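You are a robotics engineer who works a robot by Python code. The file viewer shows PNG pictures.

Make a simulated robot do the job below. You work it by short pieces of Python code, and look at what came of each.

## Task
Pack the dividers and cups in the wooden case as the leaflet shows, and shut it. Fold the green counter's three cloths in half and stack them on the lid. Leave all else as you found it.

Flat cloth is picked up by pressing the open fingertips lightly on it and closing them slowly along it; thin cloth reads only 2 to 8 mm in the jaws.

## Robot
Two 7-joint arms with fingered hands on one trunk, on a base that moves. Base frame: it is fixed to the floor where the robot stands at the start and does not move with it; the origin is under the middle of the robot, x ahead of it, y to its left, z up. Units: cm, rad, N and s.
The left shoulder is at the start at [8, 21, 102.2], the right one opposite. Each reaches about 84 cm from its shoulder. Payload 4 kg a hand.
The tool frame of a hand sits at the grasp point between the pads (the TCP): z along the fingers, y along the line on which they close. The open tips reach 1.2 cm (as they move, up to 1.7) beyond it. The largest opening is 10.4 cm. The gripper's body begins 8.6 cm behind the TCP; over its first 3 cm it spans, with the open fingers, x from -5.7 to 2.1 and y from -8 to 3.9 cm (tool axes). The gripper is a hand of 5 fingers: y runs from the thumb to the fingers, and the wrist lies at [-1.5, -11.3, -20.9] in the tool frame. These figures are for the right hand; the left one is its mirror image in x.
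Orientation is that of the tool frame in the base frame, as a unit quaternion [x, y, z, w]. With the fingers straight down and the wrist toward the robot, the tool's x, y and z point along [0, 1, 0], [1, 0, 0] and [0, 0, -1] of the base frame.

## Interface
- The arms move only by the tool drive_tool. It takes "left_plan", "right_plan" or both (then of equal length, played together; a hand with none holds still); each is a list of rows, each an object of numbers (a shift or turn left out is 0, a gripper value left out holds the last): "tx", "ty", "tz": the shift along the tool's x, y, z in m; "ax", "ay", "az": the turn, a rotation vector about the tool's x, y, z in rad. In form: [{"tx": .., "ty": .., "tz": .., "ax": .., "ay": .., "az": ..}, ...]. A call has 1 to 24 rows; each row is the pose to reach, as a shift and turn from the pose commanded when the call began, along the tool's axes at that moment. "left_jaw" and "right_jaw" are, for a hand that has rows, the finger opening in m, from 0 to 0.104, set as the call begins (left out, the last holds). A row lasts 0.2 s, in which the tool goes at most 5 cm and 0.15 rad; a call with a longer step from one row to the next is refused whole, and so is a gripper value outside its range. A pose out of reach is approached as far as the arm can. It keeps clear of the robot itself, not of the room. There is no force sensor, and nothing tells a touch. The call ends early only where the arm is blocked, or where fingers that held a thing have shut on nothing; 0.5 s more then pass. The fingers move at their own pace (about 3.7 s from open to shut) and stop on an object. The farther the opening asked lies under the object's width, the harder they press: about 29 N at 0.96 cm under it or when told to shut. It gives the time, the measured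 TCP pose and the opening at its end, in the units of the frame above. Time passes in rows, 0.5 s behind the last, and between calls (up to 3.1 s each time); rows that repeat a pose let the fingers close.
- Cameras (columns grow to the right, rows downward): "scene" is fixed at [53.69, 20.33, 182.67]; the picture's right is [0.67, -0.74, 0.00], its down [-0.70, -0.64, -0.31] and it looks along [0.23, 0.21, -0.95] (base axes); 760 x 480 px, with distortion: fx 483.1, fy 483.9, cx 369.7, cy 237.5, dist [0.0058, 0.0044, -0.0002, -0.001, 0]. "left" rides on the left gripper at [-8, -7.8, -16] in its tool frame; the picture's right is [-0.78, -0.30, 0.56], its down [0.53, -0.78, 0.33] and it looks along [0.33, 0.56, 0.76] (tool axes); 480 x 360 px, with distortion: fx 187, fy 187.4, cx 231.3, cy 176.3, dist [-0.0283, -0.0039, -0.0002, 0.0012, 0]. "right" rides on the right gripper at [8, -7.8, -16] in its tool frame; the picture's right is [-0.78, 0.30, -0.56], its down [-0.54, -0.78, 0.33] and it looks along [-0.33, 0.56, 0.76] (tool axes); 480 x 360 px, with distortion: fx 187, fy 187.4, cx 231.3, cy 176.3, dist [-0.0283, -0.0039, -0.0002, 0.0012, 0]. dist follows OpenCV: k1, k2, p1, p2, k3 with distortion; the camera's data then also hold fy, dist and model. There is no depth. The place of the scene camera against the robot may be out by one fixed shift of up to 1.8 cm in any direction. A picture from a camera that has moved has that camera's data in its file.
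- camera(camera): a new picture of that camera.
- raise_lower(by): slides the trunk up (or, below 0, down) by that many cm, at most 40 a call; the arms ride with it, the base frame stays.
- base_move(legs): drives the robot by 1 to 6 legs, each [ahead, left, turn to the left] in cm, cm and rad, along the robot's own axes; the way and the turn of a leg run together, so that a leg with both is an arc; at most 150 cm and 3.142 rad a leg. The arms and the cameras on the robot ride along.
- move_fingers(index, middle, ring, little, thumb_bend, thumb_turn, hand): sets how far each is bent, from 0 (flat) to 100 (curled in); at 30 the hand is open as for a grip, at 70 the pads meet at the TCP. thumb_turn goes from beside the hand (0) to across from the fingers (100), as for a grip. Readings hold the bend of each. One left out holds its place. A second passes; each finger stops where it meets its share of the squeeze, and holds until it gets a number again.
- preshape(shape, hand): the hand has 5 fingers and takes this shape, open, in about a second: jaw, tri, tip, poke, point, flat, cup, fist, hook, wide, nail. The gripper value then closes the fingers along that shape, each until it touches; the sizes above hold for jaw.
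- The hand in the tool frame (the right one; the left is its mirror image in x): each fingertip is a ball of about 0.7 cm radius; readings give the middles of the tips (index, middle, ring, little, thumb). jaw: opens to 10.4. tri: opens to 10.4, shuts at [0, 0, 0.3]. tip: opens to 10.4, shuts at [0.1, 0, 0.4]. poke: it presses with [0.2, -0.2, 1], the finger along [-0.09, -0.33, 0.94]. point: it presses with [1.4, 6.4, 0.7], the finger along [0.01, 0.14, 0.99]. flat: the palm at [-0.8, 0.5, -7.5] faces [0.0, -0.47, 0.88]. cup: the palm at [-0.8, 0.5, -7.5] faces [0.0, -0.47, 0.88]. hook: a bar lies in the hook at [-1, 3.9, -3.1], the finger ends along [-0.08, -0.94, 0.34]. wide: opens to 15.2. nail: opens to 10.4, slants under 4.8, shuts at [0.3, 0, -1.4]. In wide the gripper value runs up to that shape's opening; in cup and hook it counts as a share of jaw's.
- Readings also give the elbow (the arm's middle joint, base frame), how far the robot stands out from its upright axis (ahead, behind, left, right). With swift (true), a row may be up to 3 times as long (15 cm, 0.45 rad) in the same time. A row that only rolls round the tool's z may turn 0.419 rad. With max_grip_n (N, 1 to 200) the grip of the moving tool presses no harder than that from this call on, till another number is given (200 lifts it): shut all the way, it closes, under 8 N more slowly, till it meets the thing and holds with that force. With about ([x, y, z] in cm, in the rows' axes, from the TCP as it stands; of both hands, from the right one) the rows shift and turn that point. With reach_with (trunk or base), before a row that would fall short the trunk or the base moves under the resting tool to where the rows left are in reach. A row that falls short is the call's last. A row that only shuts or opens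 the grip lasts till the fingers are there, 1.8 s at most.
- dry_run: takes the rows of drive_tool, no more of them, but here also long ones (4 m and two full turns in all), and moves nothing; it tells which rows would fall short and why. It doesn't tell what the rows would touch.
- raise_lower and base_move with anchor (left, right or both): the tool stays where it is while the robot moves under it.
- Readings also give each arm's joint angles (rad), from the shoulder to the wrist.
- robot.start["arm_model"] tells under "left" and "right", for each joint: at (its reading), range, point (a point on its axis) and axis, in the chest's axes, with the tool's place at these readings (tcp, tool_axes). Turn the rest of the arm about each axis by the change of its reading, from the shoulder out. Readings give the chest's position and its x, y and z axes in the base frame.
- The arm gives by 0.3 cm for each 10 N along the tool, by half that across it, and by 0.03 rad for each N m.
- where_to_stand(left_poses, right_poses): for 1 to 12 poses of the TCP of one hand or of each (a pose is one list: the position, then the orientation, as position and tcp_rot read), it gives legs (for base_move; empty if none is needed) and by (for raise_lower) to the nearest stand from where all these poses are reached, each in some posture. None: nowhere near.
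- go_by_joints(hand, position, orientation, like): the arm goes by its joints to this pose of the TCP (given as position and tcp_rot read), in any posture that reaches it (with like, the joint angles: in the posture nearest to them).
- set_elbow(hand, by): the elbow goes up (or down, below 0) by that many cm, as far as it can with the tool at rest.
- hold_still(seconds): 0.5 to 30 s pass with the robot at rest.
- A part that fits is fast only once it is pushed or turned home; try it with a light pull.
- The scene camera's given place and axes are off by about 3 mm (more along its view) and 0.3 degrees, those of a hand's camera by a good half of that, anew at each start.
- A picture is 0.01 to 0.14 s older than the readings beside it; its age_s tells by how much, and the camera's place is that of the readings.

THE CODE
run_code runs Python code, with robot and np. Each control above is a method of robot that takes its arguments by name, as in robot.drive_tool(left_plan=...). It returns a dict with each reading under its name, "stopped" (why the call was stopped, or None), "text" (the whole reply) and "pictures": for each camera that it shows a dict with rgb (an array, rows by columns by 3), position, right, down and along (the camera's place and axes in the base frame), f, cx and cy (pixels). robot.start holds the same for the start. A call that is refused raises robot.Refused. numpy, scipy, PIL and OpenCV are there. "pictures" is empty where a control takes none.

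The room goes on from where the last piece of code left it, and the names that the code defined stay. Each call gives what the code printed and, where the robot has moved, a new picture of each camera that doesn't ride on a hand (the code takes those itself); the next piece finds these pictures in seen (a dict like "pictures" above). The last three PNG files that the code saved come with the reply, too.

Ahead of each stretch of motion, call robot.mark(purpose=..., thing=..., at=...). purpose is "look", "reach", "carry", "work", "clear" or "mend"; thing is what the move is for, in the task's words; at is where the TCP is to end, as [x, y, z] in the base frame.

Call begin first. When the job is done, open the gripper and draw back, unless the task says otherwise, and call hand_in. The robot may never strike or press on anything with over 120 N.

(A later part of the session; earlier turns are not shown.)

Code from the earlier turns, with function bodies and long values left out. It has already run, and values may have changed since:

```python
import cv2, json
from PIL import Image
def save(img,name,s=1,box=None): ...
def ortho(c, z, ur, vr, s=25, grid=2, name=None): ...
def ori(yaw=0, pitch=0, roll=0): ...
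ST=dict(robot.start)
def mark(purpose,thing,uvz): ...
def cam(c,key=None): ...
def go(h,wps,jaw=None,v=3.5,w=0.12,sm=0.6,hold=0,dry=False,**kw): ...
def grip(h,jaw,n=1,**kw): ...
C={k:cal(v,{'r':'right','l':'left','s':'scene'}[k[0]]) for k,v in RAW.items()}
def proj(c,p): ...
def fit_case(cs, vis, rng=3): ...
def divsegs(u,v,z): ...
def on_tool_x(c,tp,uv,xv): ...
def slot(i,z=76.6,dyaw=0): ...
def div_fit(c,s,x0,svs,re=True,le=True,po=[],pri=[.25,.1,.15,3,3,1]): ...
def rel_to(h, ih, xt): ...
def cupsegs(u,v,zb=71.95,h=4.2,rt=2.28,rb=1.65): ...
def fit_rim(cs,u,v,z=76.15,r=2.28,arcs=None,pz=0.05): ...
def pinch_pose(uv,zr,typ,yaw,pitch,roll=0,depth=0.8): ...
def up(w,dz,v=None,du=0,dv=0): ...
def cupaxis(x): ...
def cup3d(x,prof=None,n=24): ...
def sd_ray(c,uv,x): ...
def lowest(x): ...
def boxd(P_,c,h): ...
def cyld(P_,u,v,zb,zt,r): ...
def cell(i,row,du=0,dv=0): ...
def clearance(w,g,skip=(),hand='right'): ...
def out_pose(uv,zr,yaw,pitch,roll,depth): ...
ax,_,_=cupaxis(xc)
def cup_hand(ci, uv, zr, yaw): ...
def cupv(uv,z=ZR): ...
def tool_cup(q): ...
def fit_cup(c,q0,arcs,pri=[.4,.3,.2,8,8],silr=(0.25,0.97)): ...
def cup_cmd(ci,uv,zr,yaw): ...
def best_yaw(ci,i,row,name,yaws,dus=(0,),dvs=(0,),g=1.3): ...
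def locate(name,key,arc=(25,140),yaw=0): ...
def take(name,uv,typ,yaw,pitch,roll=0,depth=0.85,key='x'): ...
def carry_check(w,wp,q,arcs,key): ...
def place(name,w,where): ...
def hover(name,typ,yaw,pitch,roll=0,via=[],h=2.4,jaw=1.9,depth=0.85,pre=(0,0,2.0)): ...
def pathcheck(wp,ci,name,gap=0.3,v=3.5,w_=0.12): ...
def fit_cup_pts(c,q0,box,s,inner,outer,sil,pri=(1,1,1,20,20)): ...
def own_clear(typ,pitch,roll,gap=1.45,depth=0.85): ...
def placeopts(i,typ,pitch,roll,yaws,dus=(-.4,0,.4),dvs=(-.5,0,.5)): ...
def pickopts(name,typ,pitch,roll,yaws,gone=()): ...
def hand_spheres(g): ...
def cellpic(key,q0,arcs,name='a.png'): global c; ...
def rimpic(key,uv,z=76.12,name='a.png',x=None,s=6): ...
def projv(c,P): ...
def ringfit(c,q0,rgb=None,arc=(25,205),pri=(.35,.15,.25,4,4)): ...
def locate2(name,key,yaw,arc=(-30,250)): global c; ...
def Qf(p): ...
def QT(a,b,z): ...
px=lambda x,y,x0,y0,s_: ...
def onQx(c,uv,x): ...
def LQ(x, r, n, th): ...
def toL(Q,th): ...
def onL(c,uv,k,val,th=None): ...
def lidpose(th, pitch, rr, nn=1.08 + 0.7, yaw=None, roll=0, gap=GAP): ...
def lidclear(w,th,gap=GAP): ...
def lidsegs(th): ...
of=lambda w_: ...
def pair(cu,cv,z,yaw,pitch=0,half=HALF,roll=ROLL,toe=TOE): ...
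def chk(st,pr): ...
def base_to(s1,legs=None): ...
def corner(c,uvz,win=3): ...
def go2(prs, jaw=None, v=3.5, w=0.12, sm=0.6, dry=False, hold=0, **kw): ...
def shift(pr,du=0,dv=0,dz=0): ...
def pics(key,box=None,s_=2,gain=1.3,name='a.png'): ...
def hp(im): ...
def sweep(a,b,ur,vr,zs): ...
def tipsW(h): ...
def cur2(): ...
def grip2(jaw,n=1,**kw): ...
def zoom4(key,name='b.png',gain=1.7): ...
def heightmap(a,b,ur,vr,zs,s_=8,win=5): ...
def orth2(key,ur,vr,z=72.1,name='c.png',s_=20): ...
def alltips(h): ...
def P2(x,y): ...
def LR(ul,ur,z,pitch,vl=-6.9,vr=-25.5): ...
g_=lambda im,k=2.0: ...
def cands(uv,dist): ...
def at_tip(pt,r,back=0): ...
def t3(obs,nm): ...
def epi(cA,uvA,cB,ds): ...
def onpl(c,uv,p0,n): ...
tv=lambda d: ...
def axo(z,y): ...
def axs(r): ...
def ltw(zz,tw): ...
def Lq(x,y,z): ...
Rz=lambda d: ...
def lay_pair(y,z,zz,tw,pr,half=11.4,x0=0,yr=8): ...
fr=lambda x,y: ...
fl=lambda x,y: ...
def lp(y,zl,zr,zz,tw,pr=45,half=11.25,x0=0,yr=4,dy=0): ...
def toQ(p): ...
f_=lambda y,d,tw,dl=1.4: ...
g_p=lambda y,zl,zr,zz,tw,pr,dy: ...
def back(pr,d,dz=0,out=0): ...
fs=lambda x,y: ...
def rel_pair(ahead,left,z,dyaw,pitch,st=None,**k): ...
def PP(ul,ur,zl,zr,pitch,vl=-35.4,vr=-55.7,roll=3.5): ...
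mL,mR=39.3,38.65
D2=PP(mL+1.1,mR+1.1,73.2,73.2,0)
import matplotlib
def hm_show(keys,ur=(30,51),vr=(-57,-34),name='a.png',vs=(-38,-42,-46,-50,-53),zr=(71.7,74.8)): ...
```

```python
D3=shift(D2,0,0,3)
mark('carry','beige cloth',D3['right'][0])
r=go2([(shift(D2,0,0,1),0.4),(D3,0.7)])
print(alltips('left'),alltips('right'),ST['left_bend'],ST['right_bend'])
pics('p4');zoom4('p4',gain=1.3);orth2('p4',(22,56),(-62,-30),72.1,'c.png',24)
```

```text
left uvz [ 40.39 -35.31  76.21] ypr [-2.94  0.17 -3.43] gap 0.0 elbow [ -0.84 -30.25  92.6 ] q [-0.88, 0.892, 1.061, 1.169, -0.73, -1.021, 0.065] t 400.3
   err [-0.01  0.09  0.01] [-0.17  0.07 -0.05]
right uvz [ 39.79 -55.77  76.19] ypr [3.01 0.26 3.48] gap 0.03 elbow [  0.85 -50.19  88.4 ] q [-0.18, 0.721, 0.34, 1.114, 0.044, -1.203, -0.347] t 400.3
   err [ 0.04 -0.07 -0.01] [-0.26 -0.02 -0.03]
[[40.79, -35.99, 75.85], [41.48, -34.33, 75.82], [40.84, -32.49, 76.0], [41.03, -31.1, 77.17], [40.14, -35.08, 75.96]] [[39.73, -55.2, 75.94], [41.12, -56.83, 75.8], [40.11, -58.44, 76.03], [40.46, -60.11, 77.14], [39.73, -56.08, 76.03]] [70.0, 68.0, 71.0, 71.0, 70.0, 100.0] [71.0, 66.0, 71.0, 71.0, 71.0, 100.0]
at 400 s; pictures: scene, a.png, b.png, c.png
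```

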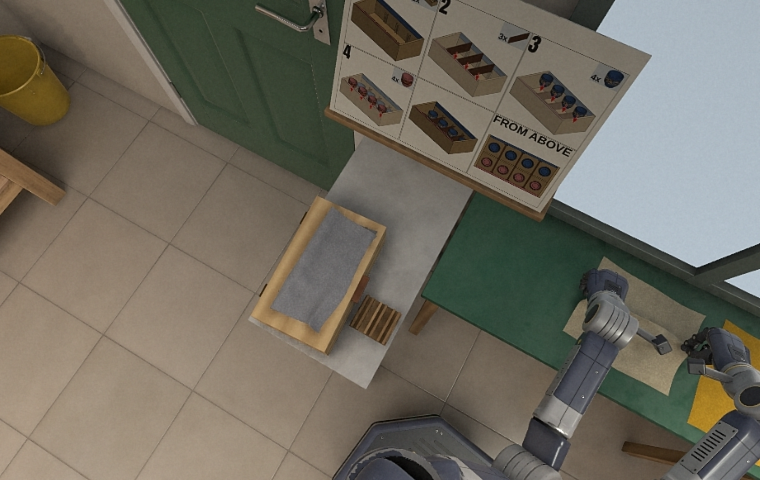

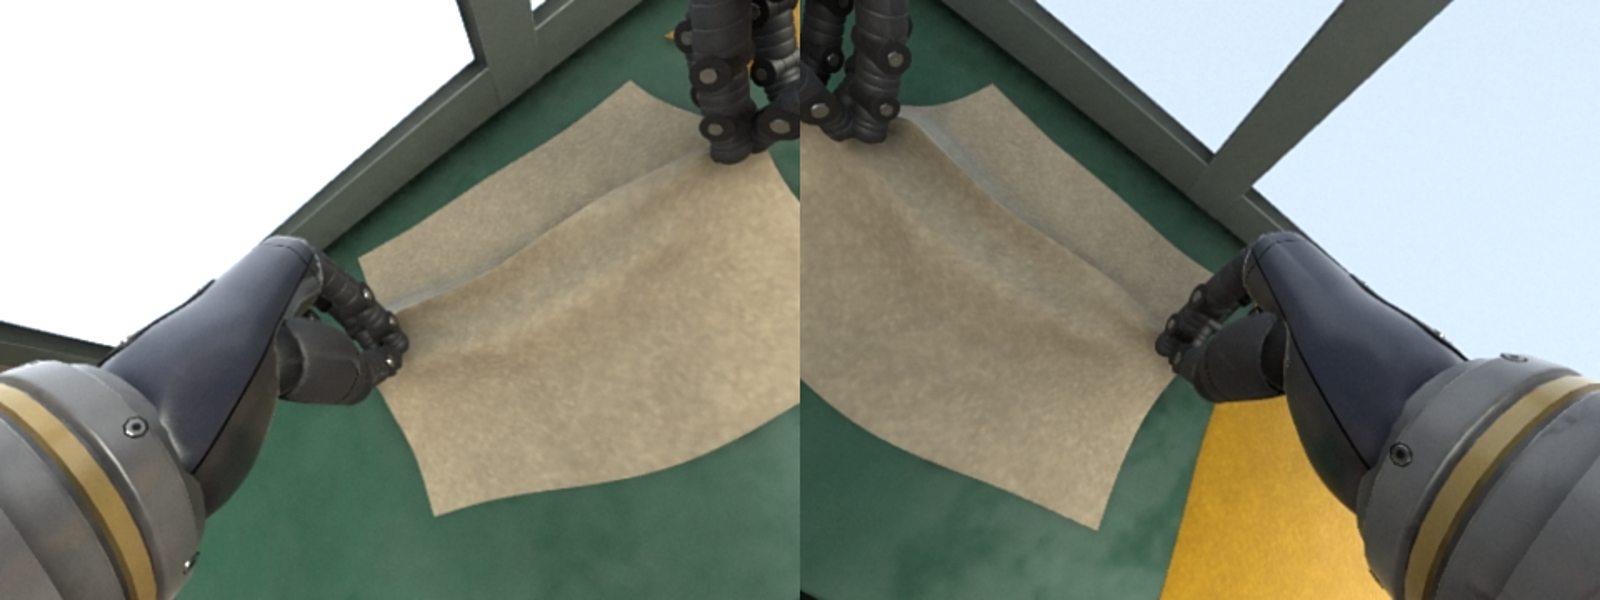

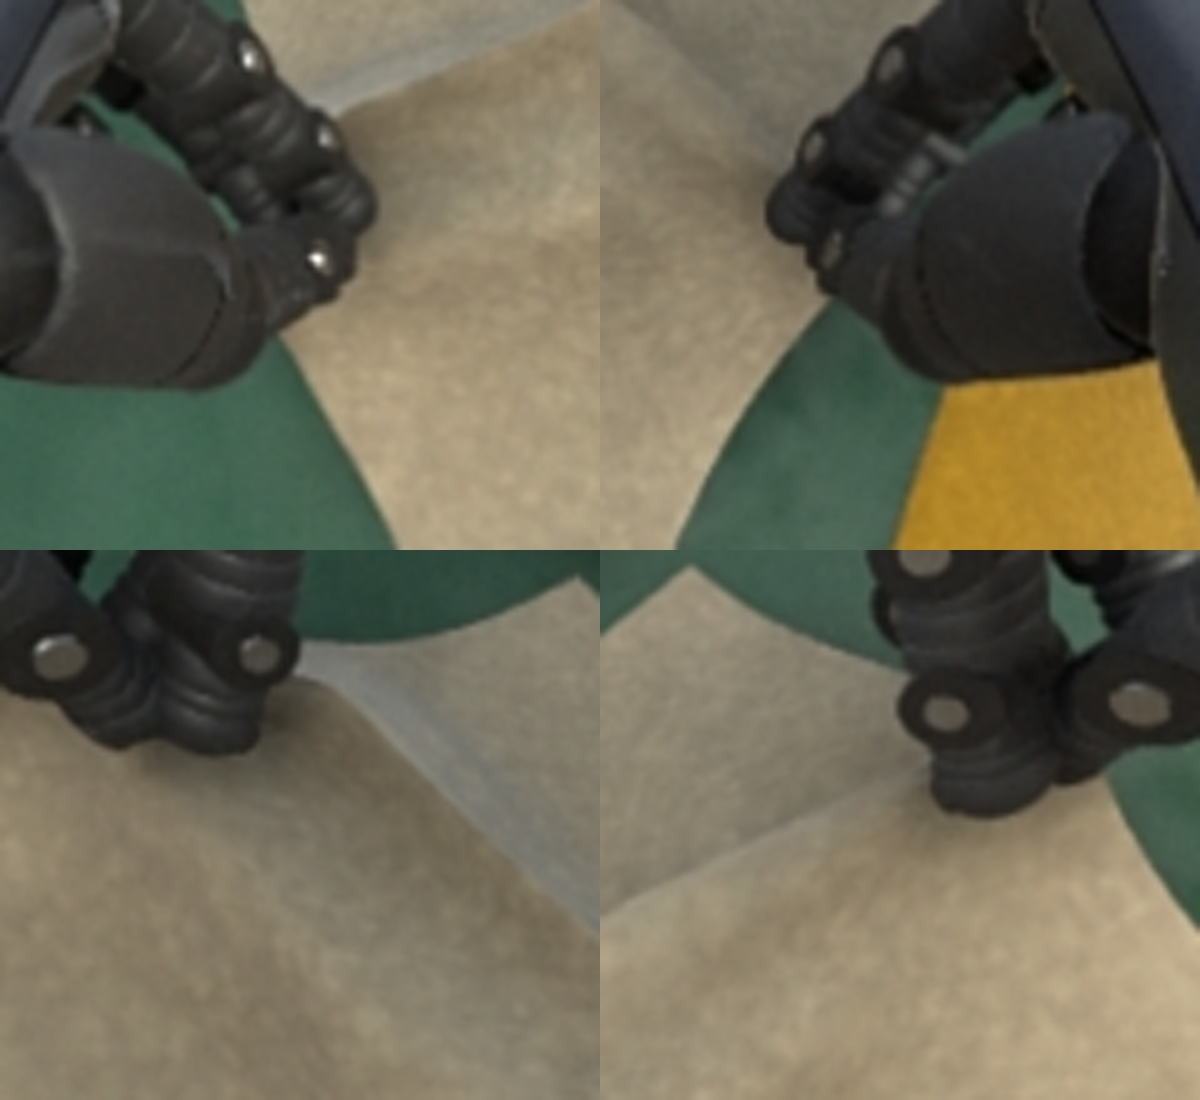

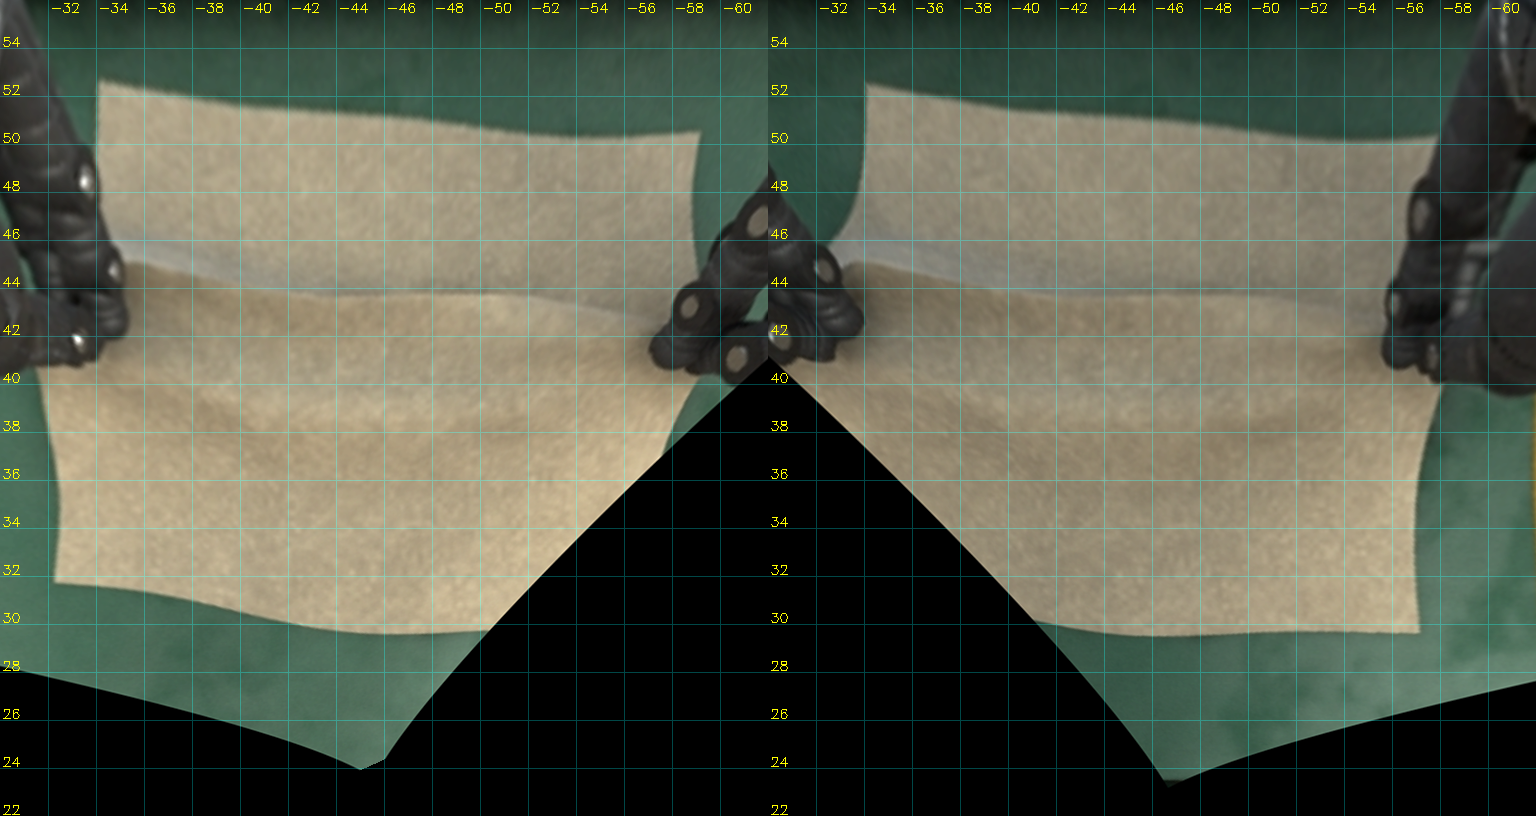

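```python
Lr=(np.array([41.9,-35.4,76.8]),ori(-3,0,-3.5))
mark('mend','beige cloth',Lr[0])
r=grip('left',3.2,2)
r=go('left',[Lr],v=0.8)
pics('p5');zoom4('p5',gain=1.3);orth2('p5',(22,56),(-62,-30),72.1,'c.png',24)
```

```text
left uvz [ 40.39 -35.29  76.18] ypr [-2.94  0.1  -3.34] gap 3.23 elbow [ -0.84 -30.25  92.6 ] q [-0.88, 0.892, 1.061, 1.168, -0.73, -1.021, 0.065] t 401.5
   err [-0.01  0.11 -0.02] [-0.1   0.16 -0.06]
left uvz [ 41.96 -35.28  76.81] ypr [-2.94  0.1  -3.34] gap 3.23 elbow [  0.69 -30.31  93.5 ] q [-0.826, 0.932, 1.04, 1.107, -0.747, -1.014, 0.065] t 402.6
   err [0.06 0.12 0.01] [-0.1   0.16 -0.06]
at 403 s; pictures: scene, a.png, b.png, c.png
```

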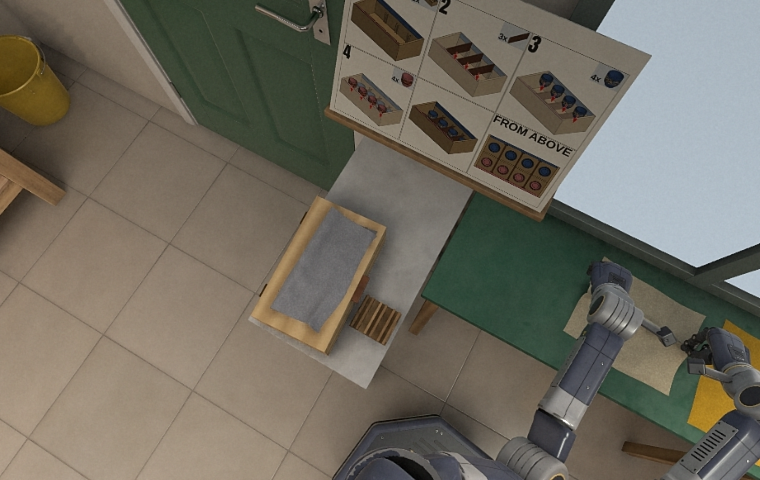

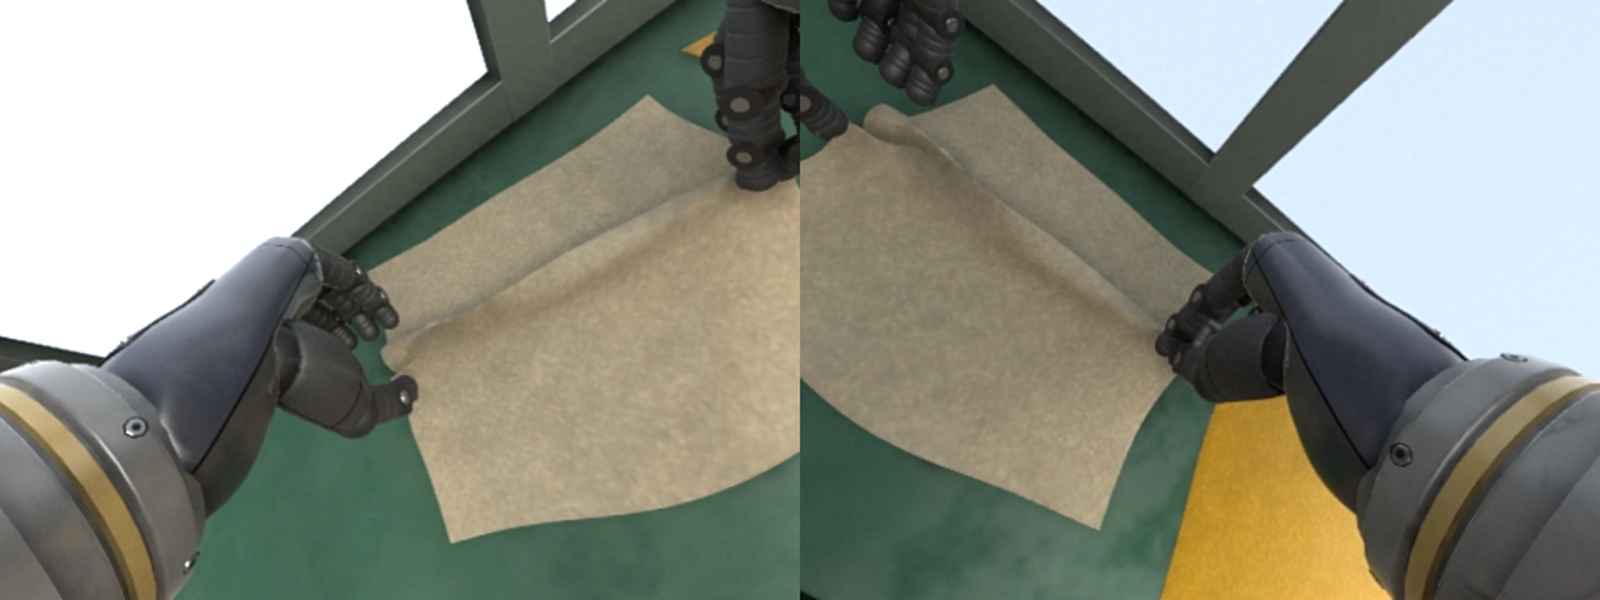

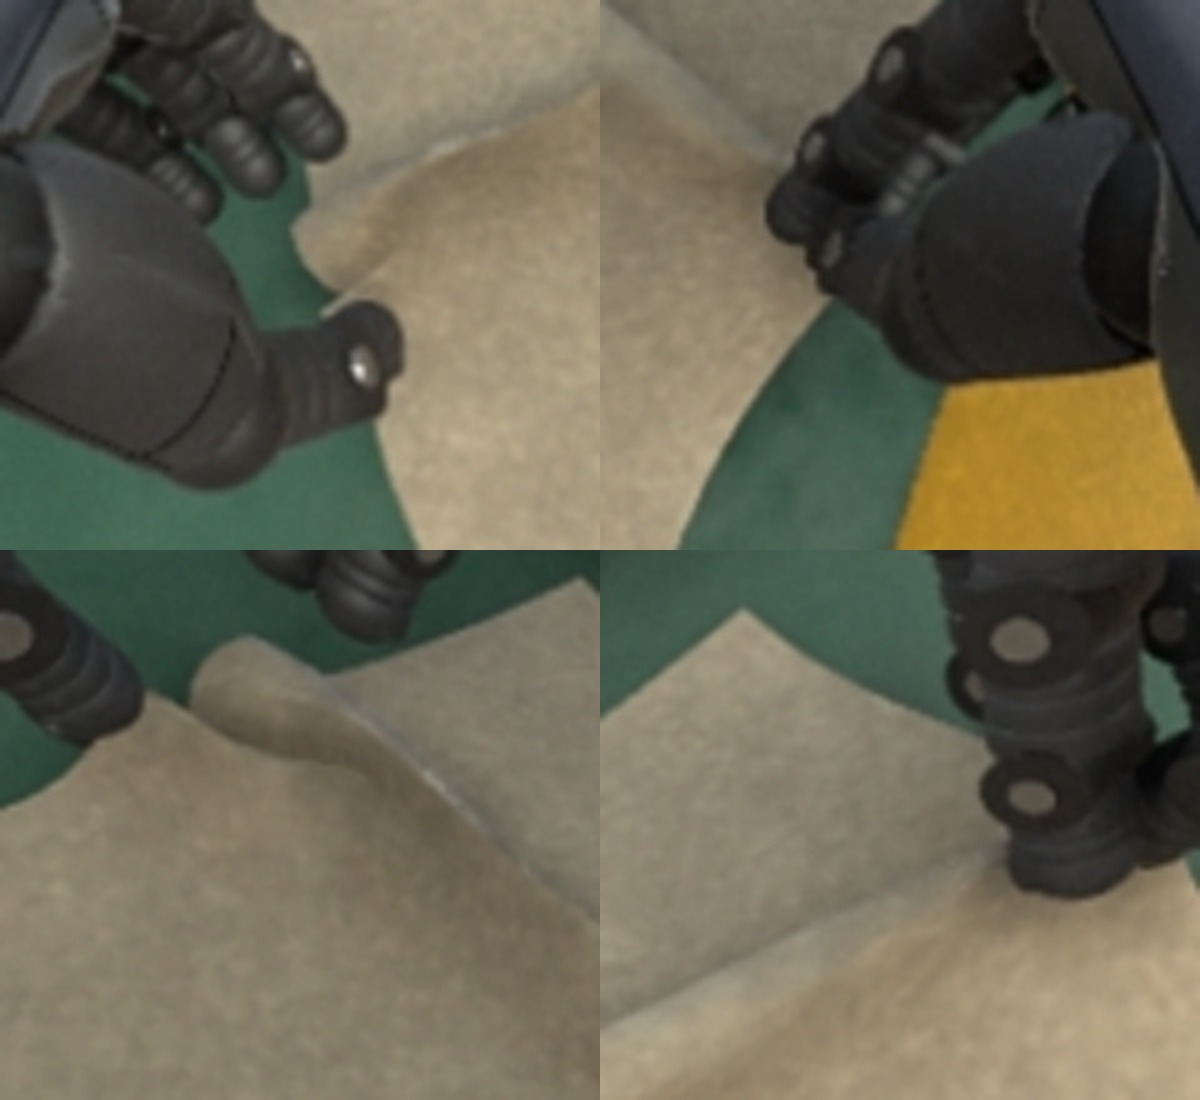

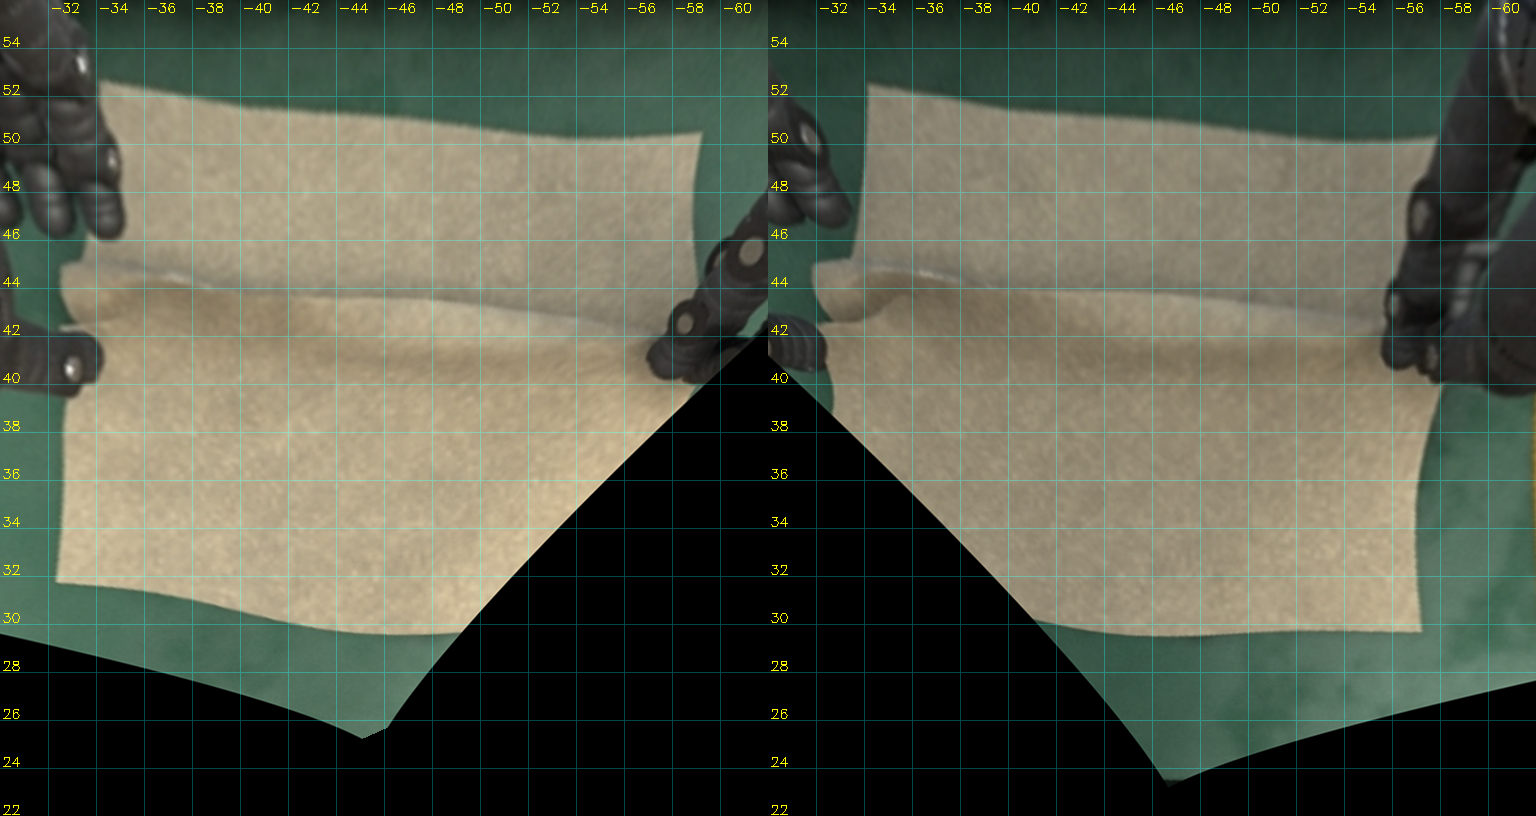

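```python
hm_show(['p5'],ur=(34,50),vr=(-55,-32),vs=(-34,-35.5,-37,-38.5,-41,-46),zr=(71.7,76))
A=ortho(C['lp5'],73.8,(37,48),(-44,-30),50,1);B=ortho(C['rp5'],73.8,(37,48),(-44,-30),50,1)
f=lambda im:np.clip((im.astype('f4')-60)*2.0,0,255).astype('u1')
Image.fromarray(np.hstack([f(A),f(B)])).save('b.png')
save(f(C['rp5']['rgb']),'c.png',9,(10,45,150,150))
```

```text
at 403 s; pictures: a.png, b.png, c.png
```

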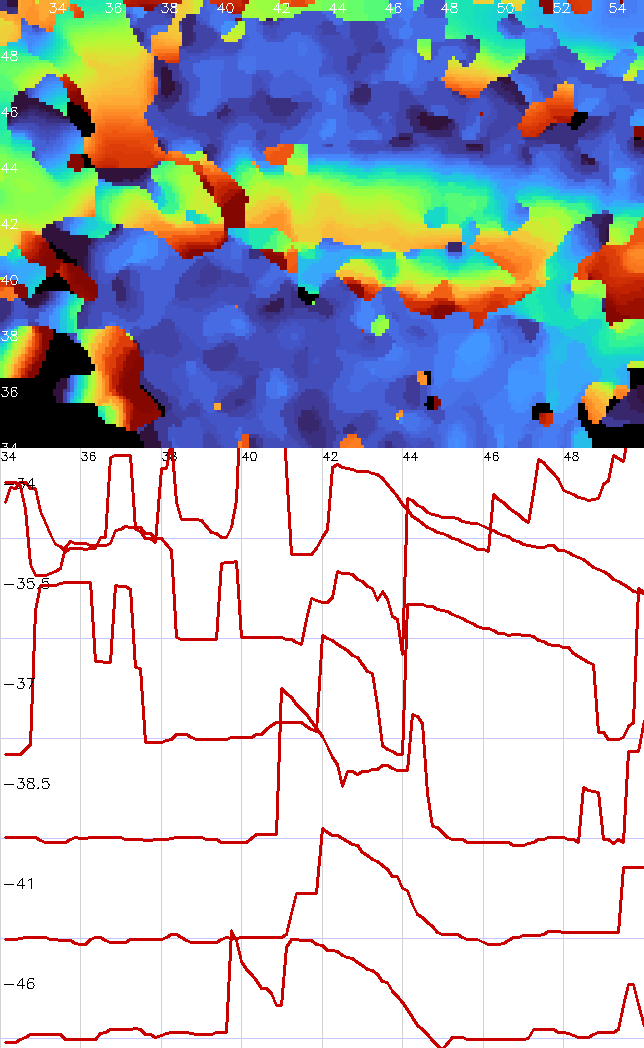

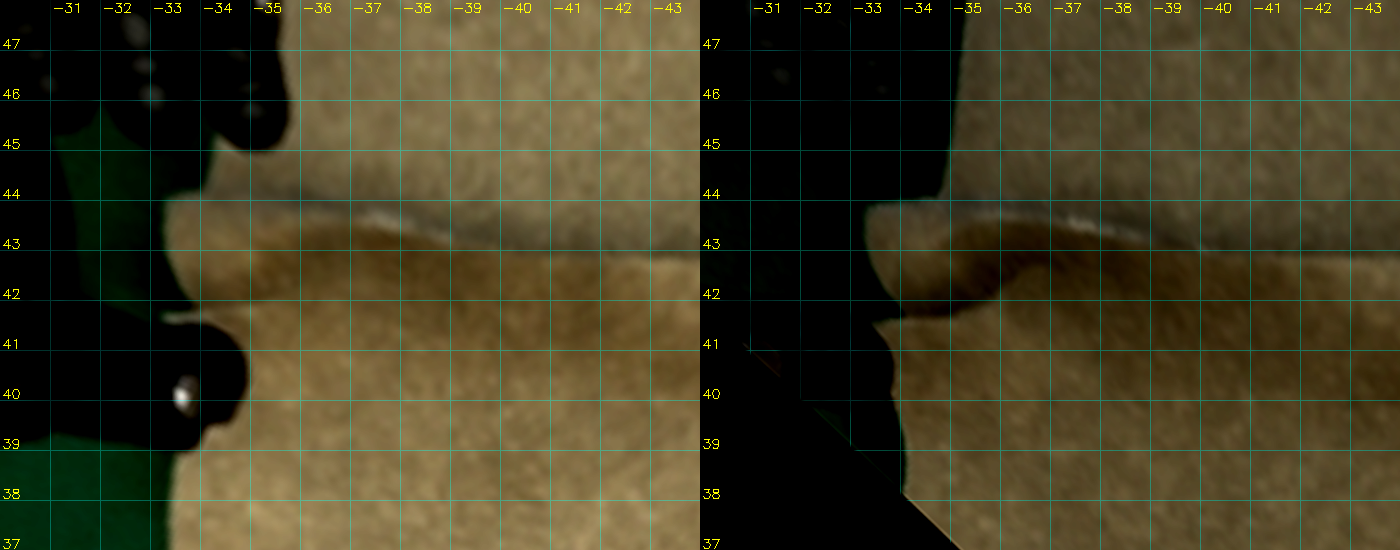

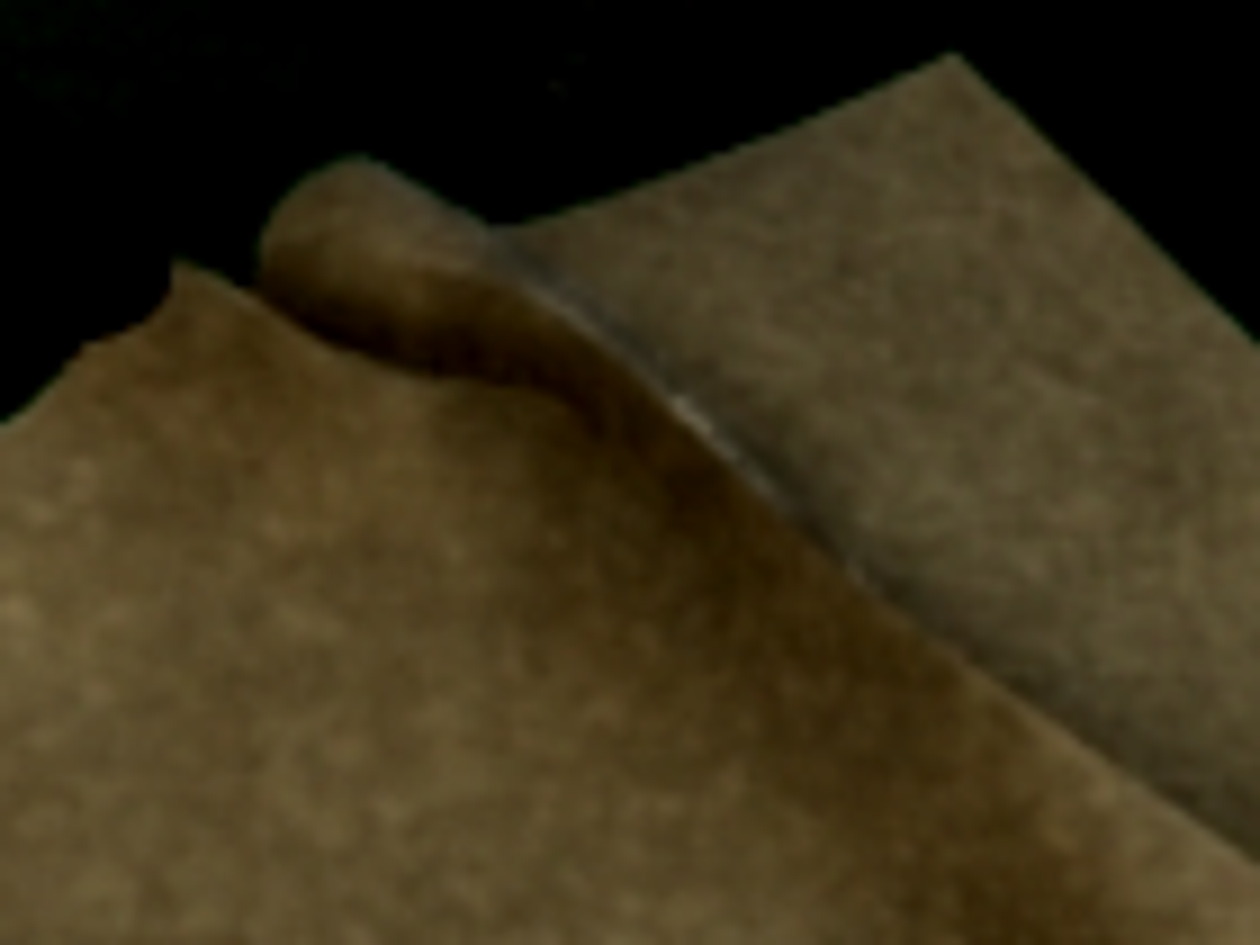

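```python
Lg=(np.array([42.4,-35.35,73.16]),ori(-3,1,-2))
mark('mend','beige cloth',Lg[0])
r=go('left',[up(Lg,2.6,0.7),up(Lg,0.7,0.8),up(Lg,0,0.4)],jaw=3.9)
print(alltips('left'))
pics('p6');zoom4('p6',gain=1.3,name='c.png')
r=grip('left',0,2,max_grip_n=9)
print(alltips('left'),ST['left_bend'])
pics('p7');zoom4('p7',gain=1.3);orth2('p7',(22,56),(-62,-30),72.1,'a.png',24)
```

```text
left uvz [ 42.46 -35.25  73.23] ypr [-2.92  0.94 -2.2 ] gap 3.93 elbow [  0.66 -29.58  92.7 ] q [-0.806, 0.895, 1.056, 1.014, -0.775, -0.899, 0.106] t 404.5
   err [0.06 0.1  0.07] [ 0.06 -0.2  -0.08]
[[45.06, -36.06, 72.86], [45.12, -34.36, 72.85], [45.28, -32.54, 73.01], [45.57, -31.12, 74.3], [39.75, -35.06, 72.93]]
left uvz [ 42.44 -35.27  73.24] ypr [-2.92  1.02 -2.13] gap 0.0 elbow [  0.66 -29.58  92.7 ] q [-0.808, 0.897, 1.056, 1.014, -0.775, -0.901, 0.106] t 407.2
   err [0.04 0.08 0.08] [-0.03 -0.13 -0.08]
[[42.44, -35.85, 73.0], [42.51, -34.19, 72.76], [42.56, -32.46, 73.07], [42.79, -31.0, 74.24], [41.07, -35.19, 72.94]] [71.0, 72.0, 72.0, 72.0, 65.0, 100.0]
at 407 s; pictures: scene, c.png, b.png, a.png
```

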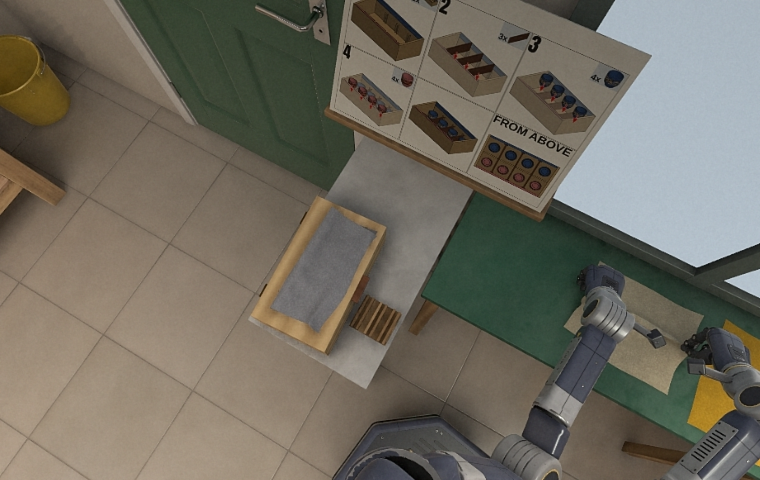

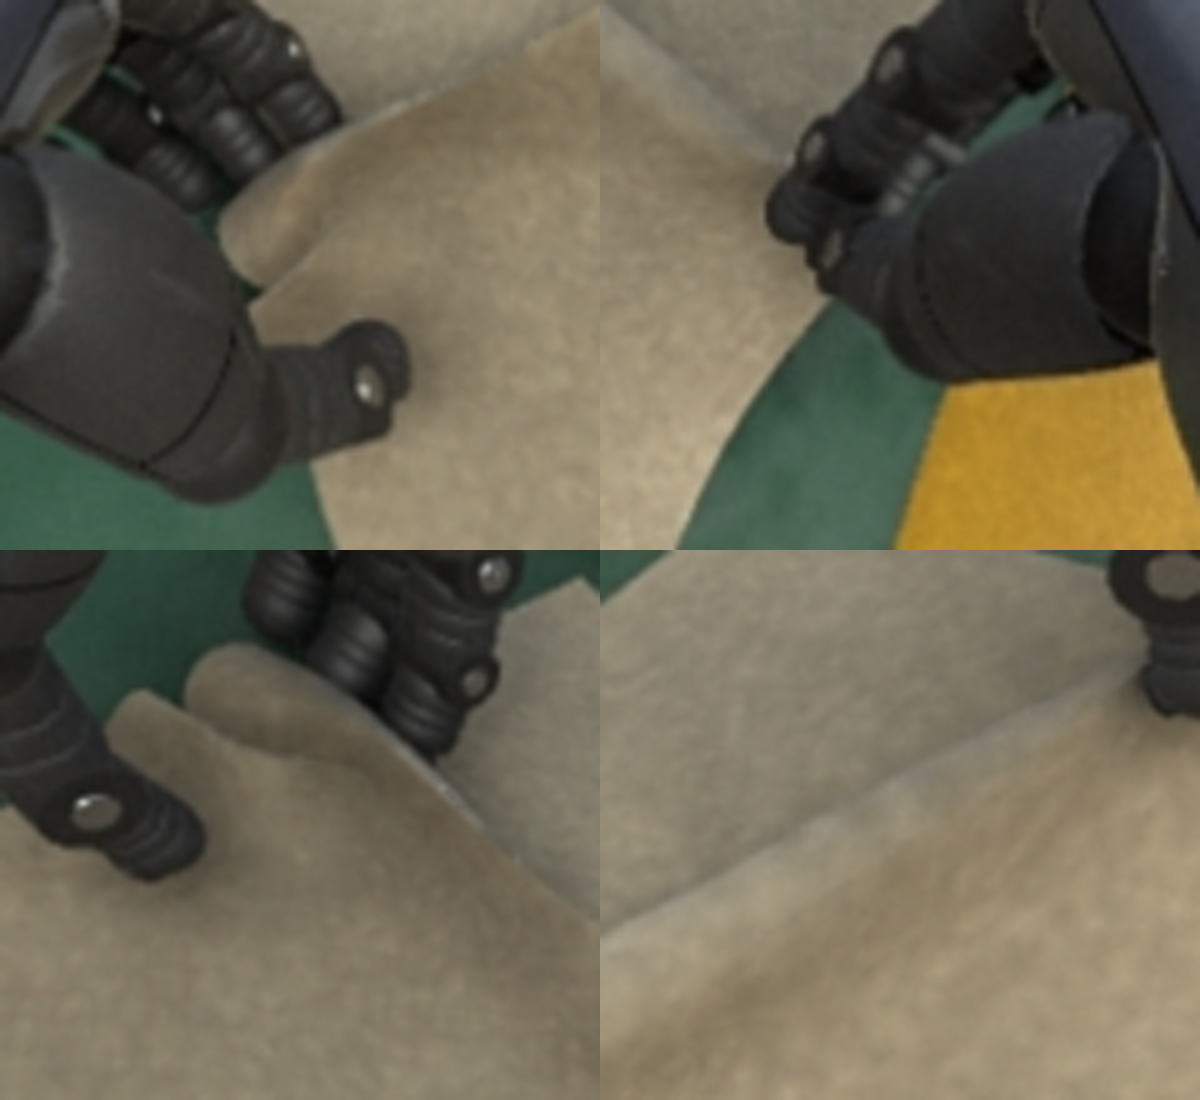

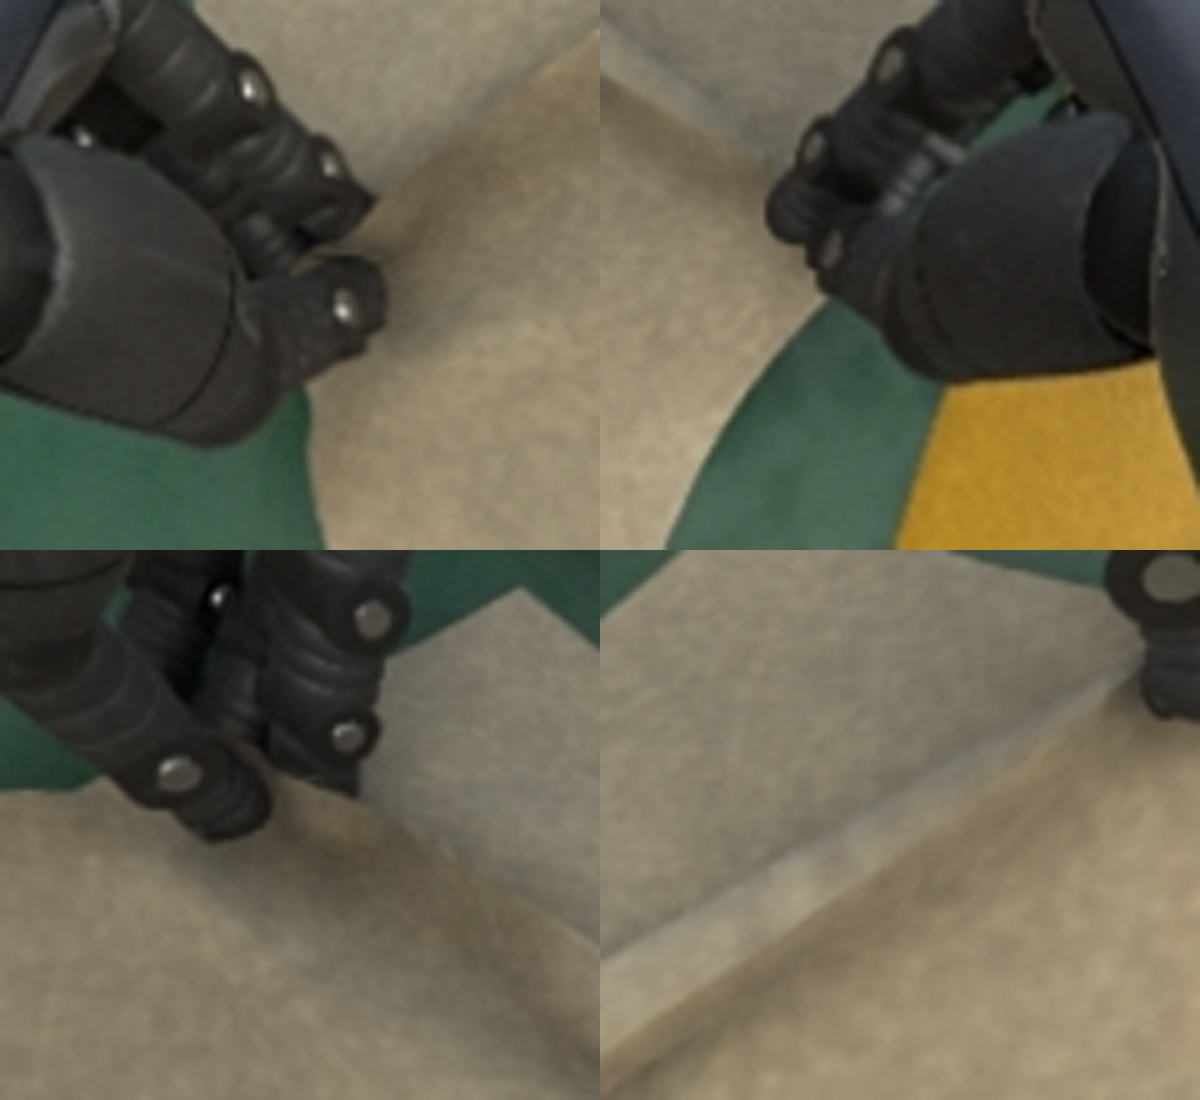

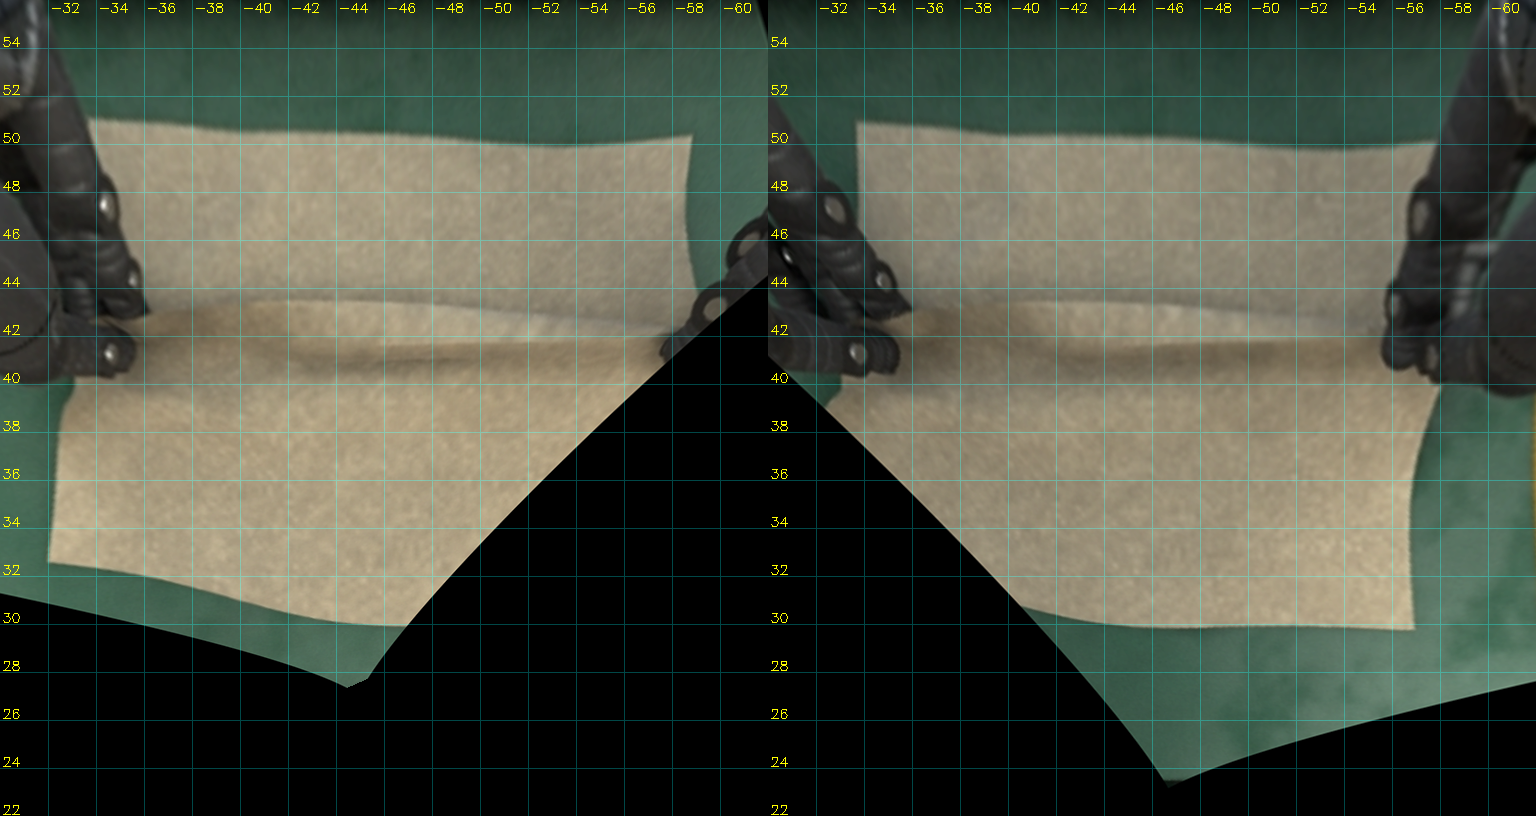

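```python
E0={'left':(np.array([42.0,-35.35,76.2]),ori(-3,1,-3)),'right':CMD_r} if False else None
cu=cur2()
E0={'left':(np.array([41.8,-35.35,76.5]),ori(-3,1,-3)),'right':(cu['right'][0]+[0.2,0,0.8],cu['right'][1])}
E1=PP(40.2,39.4,86,86,5,vl=-35.35,vr=-55.8)
mark('carry','beige cloth',E1['right'][0])
r=go2([(E0,0.7),(E1,1.5)])
print(alltips('left'),alltips('right'),ST['left_bend'],ST['right_bend'])
pics('p8');zoom4('p8',gain=1.3);C['sp8']=cam('scene','sp8')
```

```text
left uvz [ 40.25 -35.23  85.99] ypr [-2.77  5.13 -3.5 ] gap 0.0 elbow [ -1.04 -32.36  94.9 ] q [-0.932, 0.991, 1.005, 1.36, -0.777, -1.164, -0.002] t 410.4
   err [ 0.05  0.12 -0.01] [-0.14  0.02 -0.22]
right uvz [ 39.42 -55.87  85.92] ypr [2.96 4.71 3.66] gap 0.03 elbow [  2.6  -49.79  89.9 ] q [-0.197, 0.799, 0.356, 1.318, 0.031, -1.403, -0.335] t 410.4
   err [ 0.02 -0.07 -0.08] [0.29 0.16 0.06]
[[40.26, -35.83, 85.77], [40.2, -34.16, 85.57], [40.38, -32.44, 85.75], [40.53, -30.94, 86.9], [38.98, -35.19, 85.61]] [[39.38, -55.29, 85.67], [40.78, -56.93, 85.62], [39.76, -58.54, 85.76], [40.02, -60.21, 86.89], [39.38, -56.17, 85.76]] [71.0, 72.0, 72.0, 72.0, 66.0, 100.0] [71.0, 66.0, 71.0, 71.0, 71.0, 100.0]
at 411 s; pictures: scene, a.png, b.png
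```

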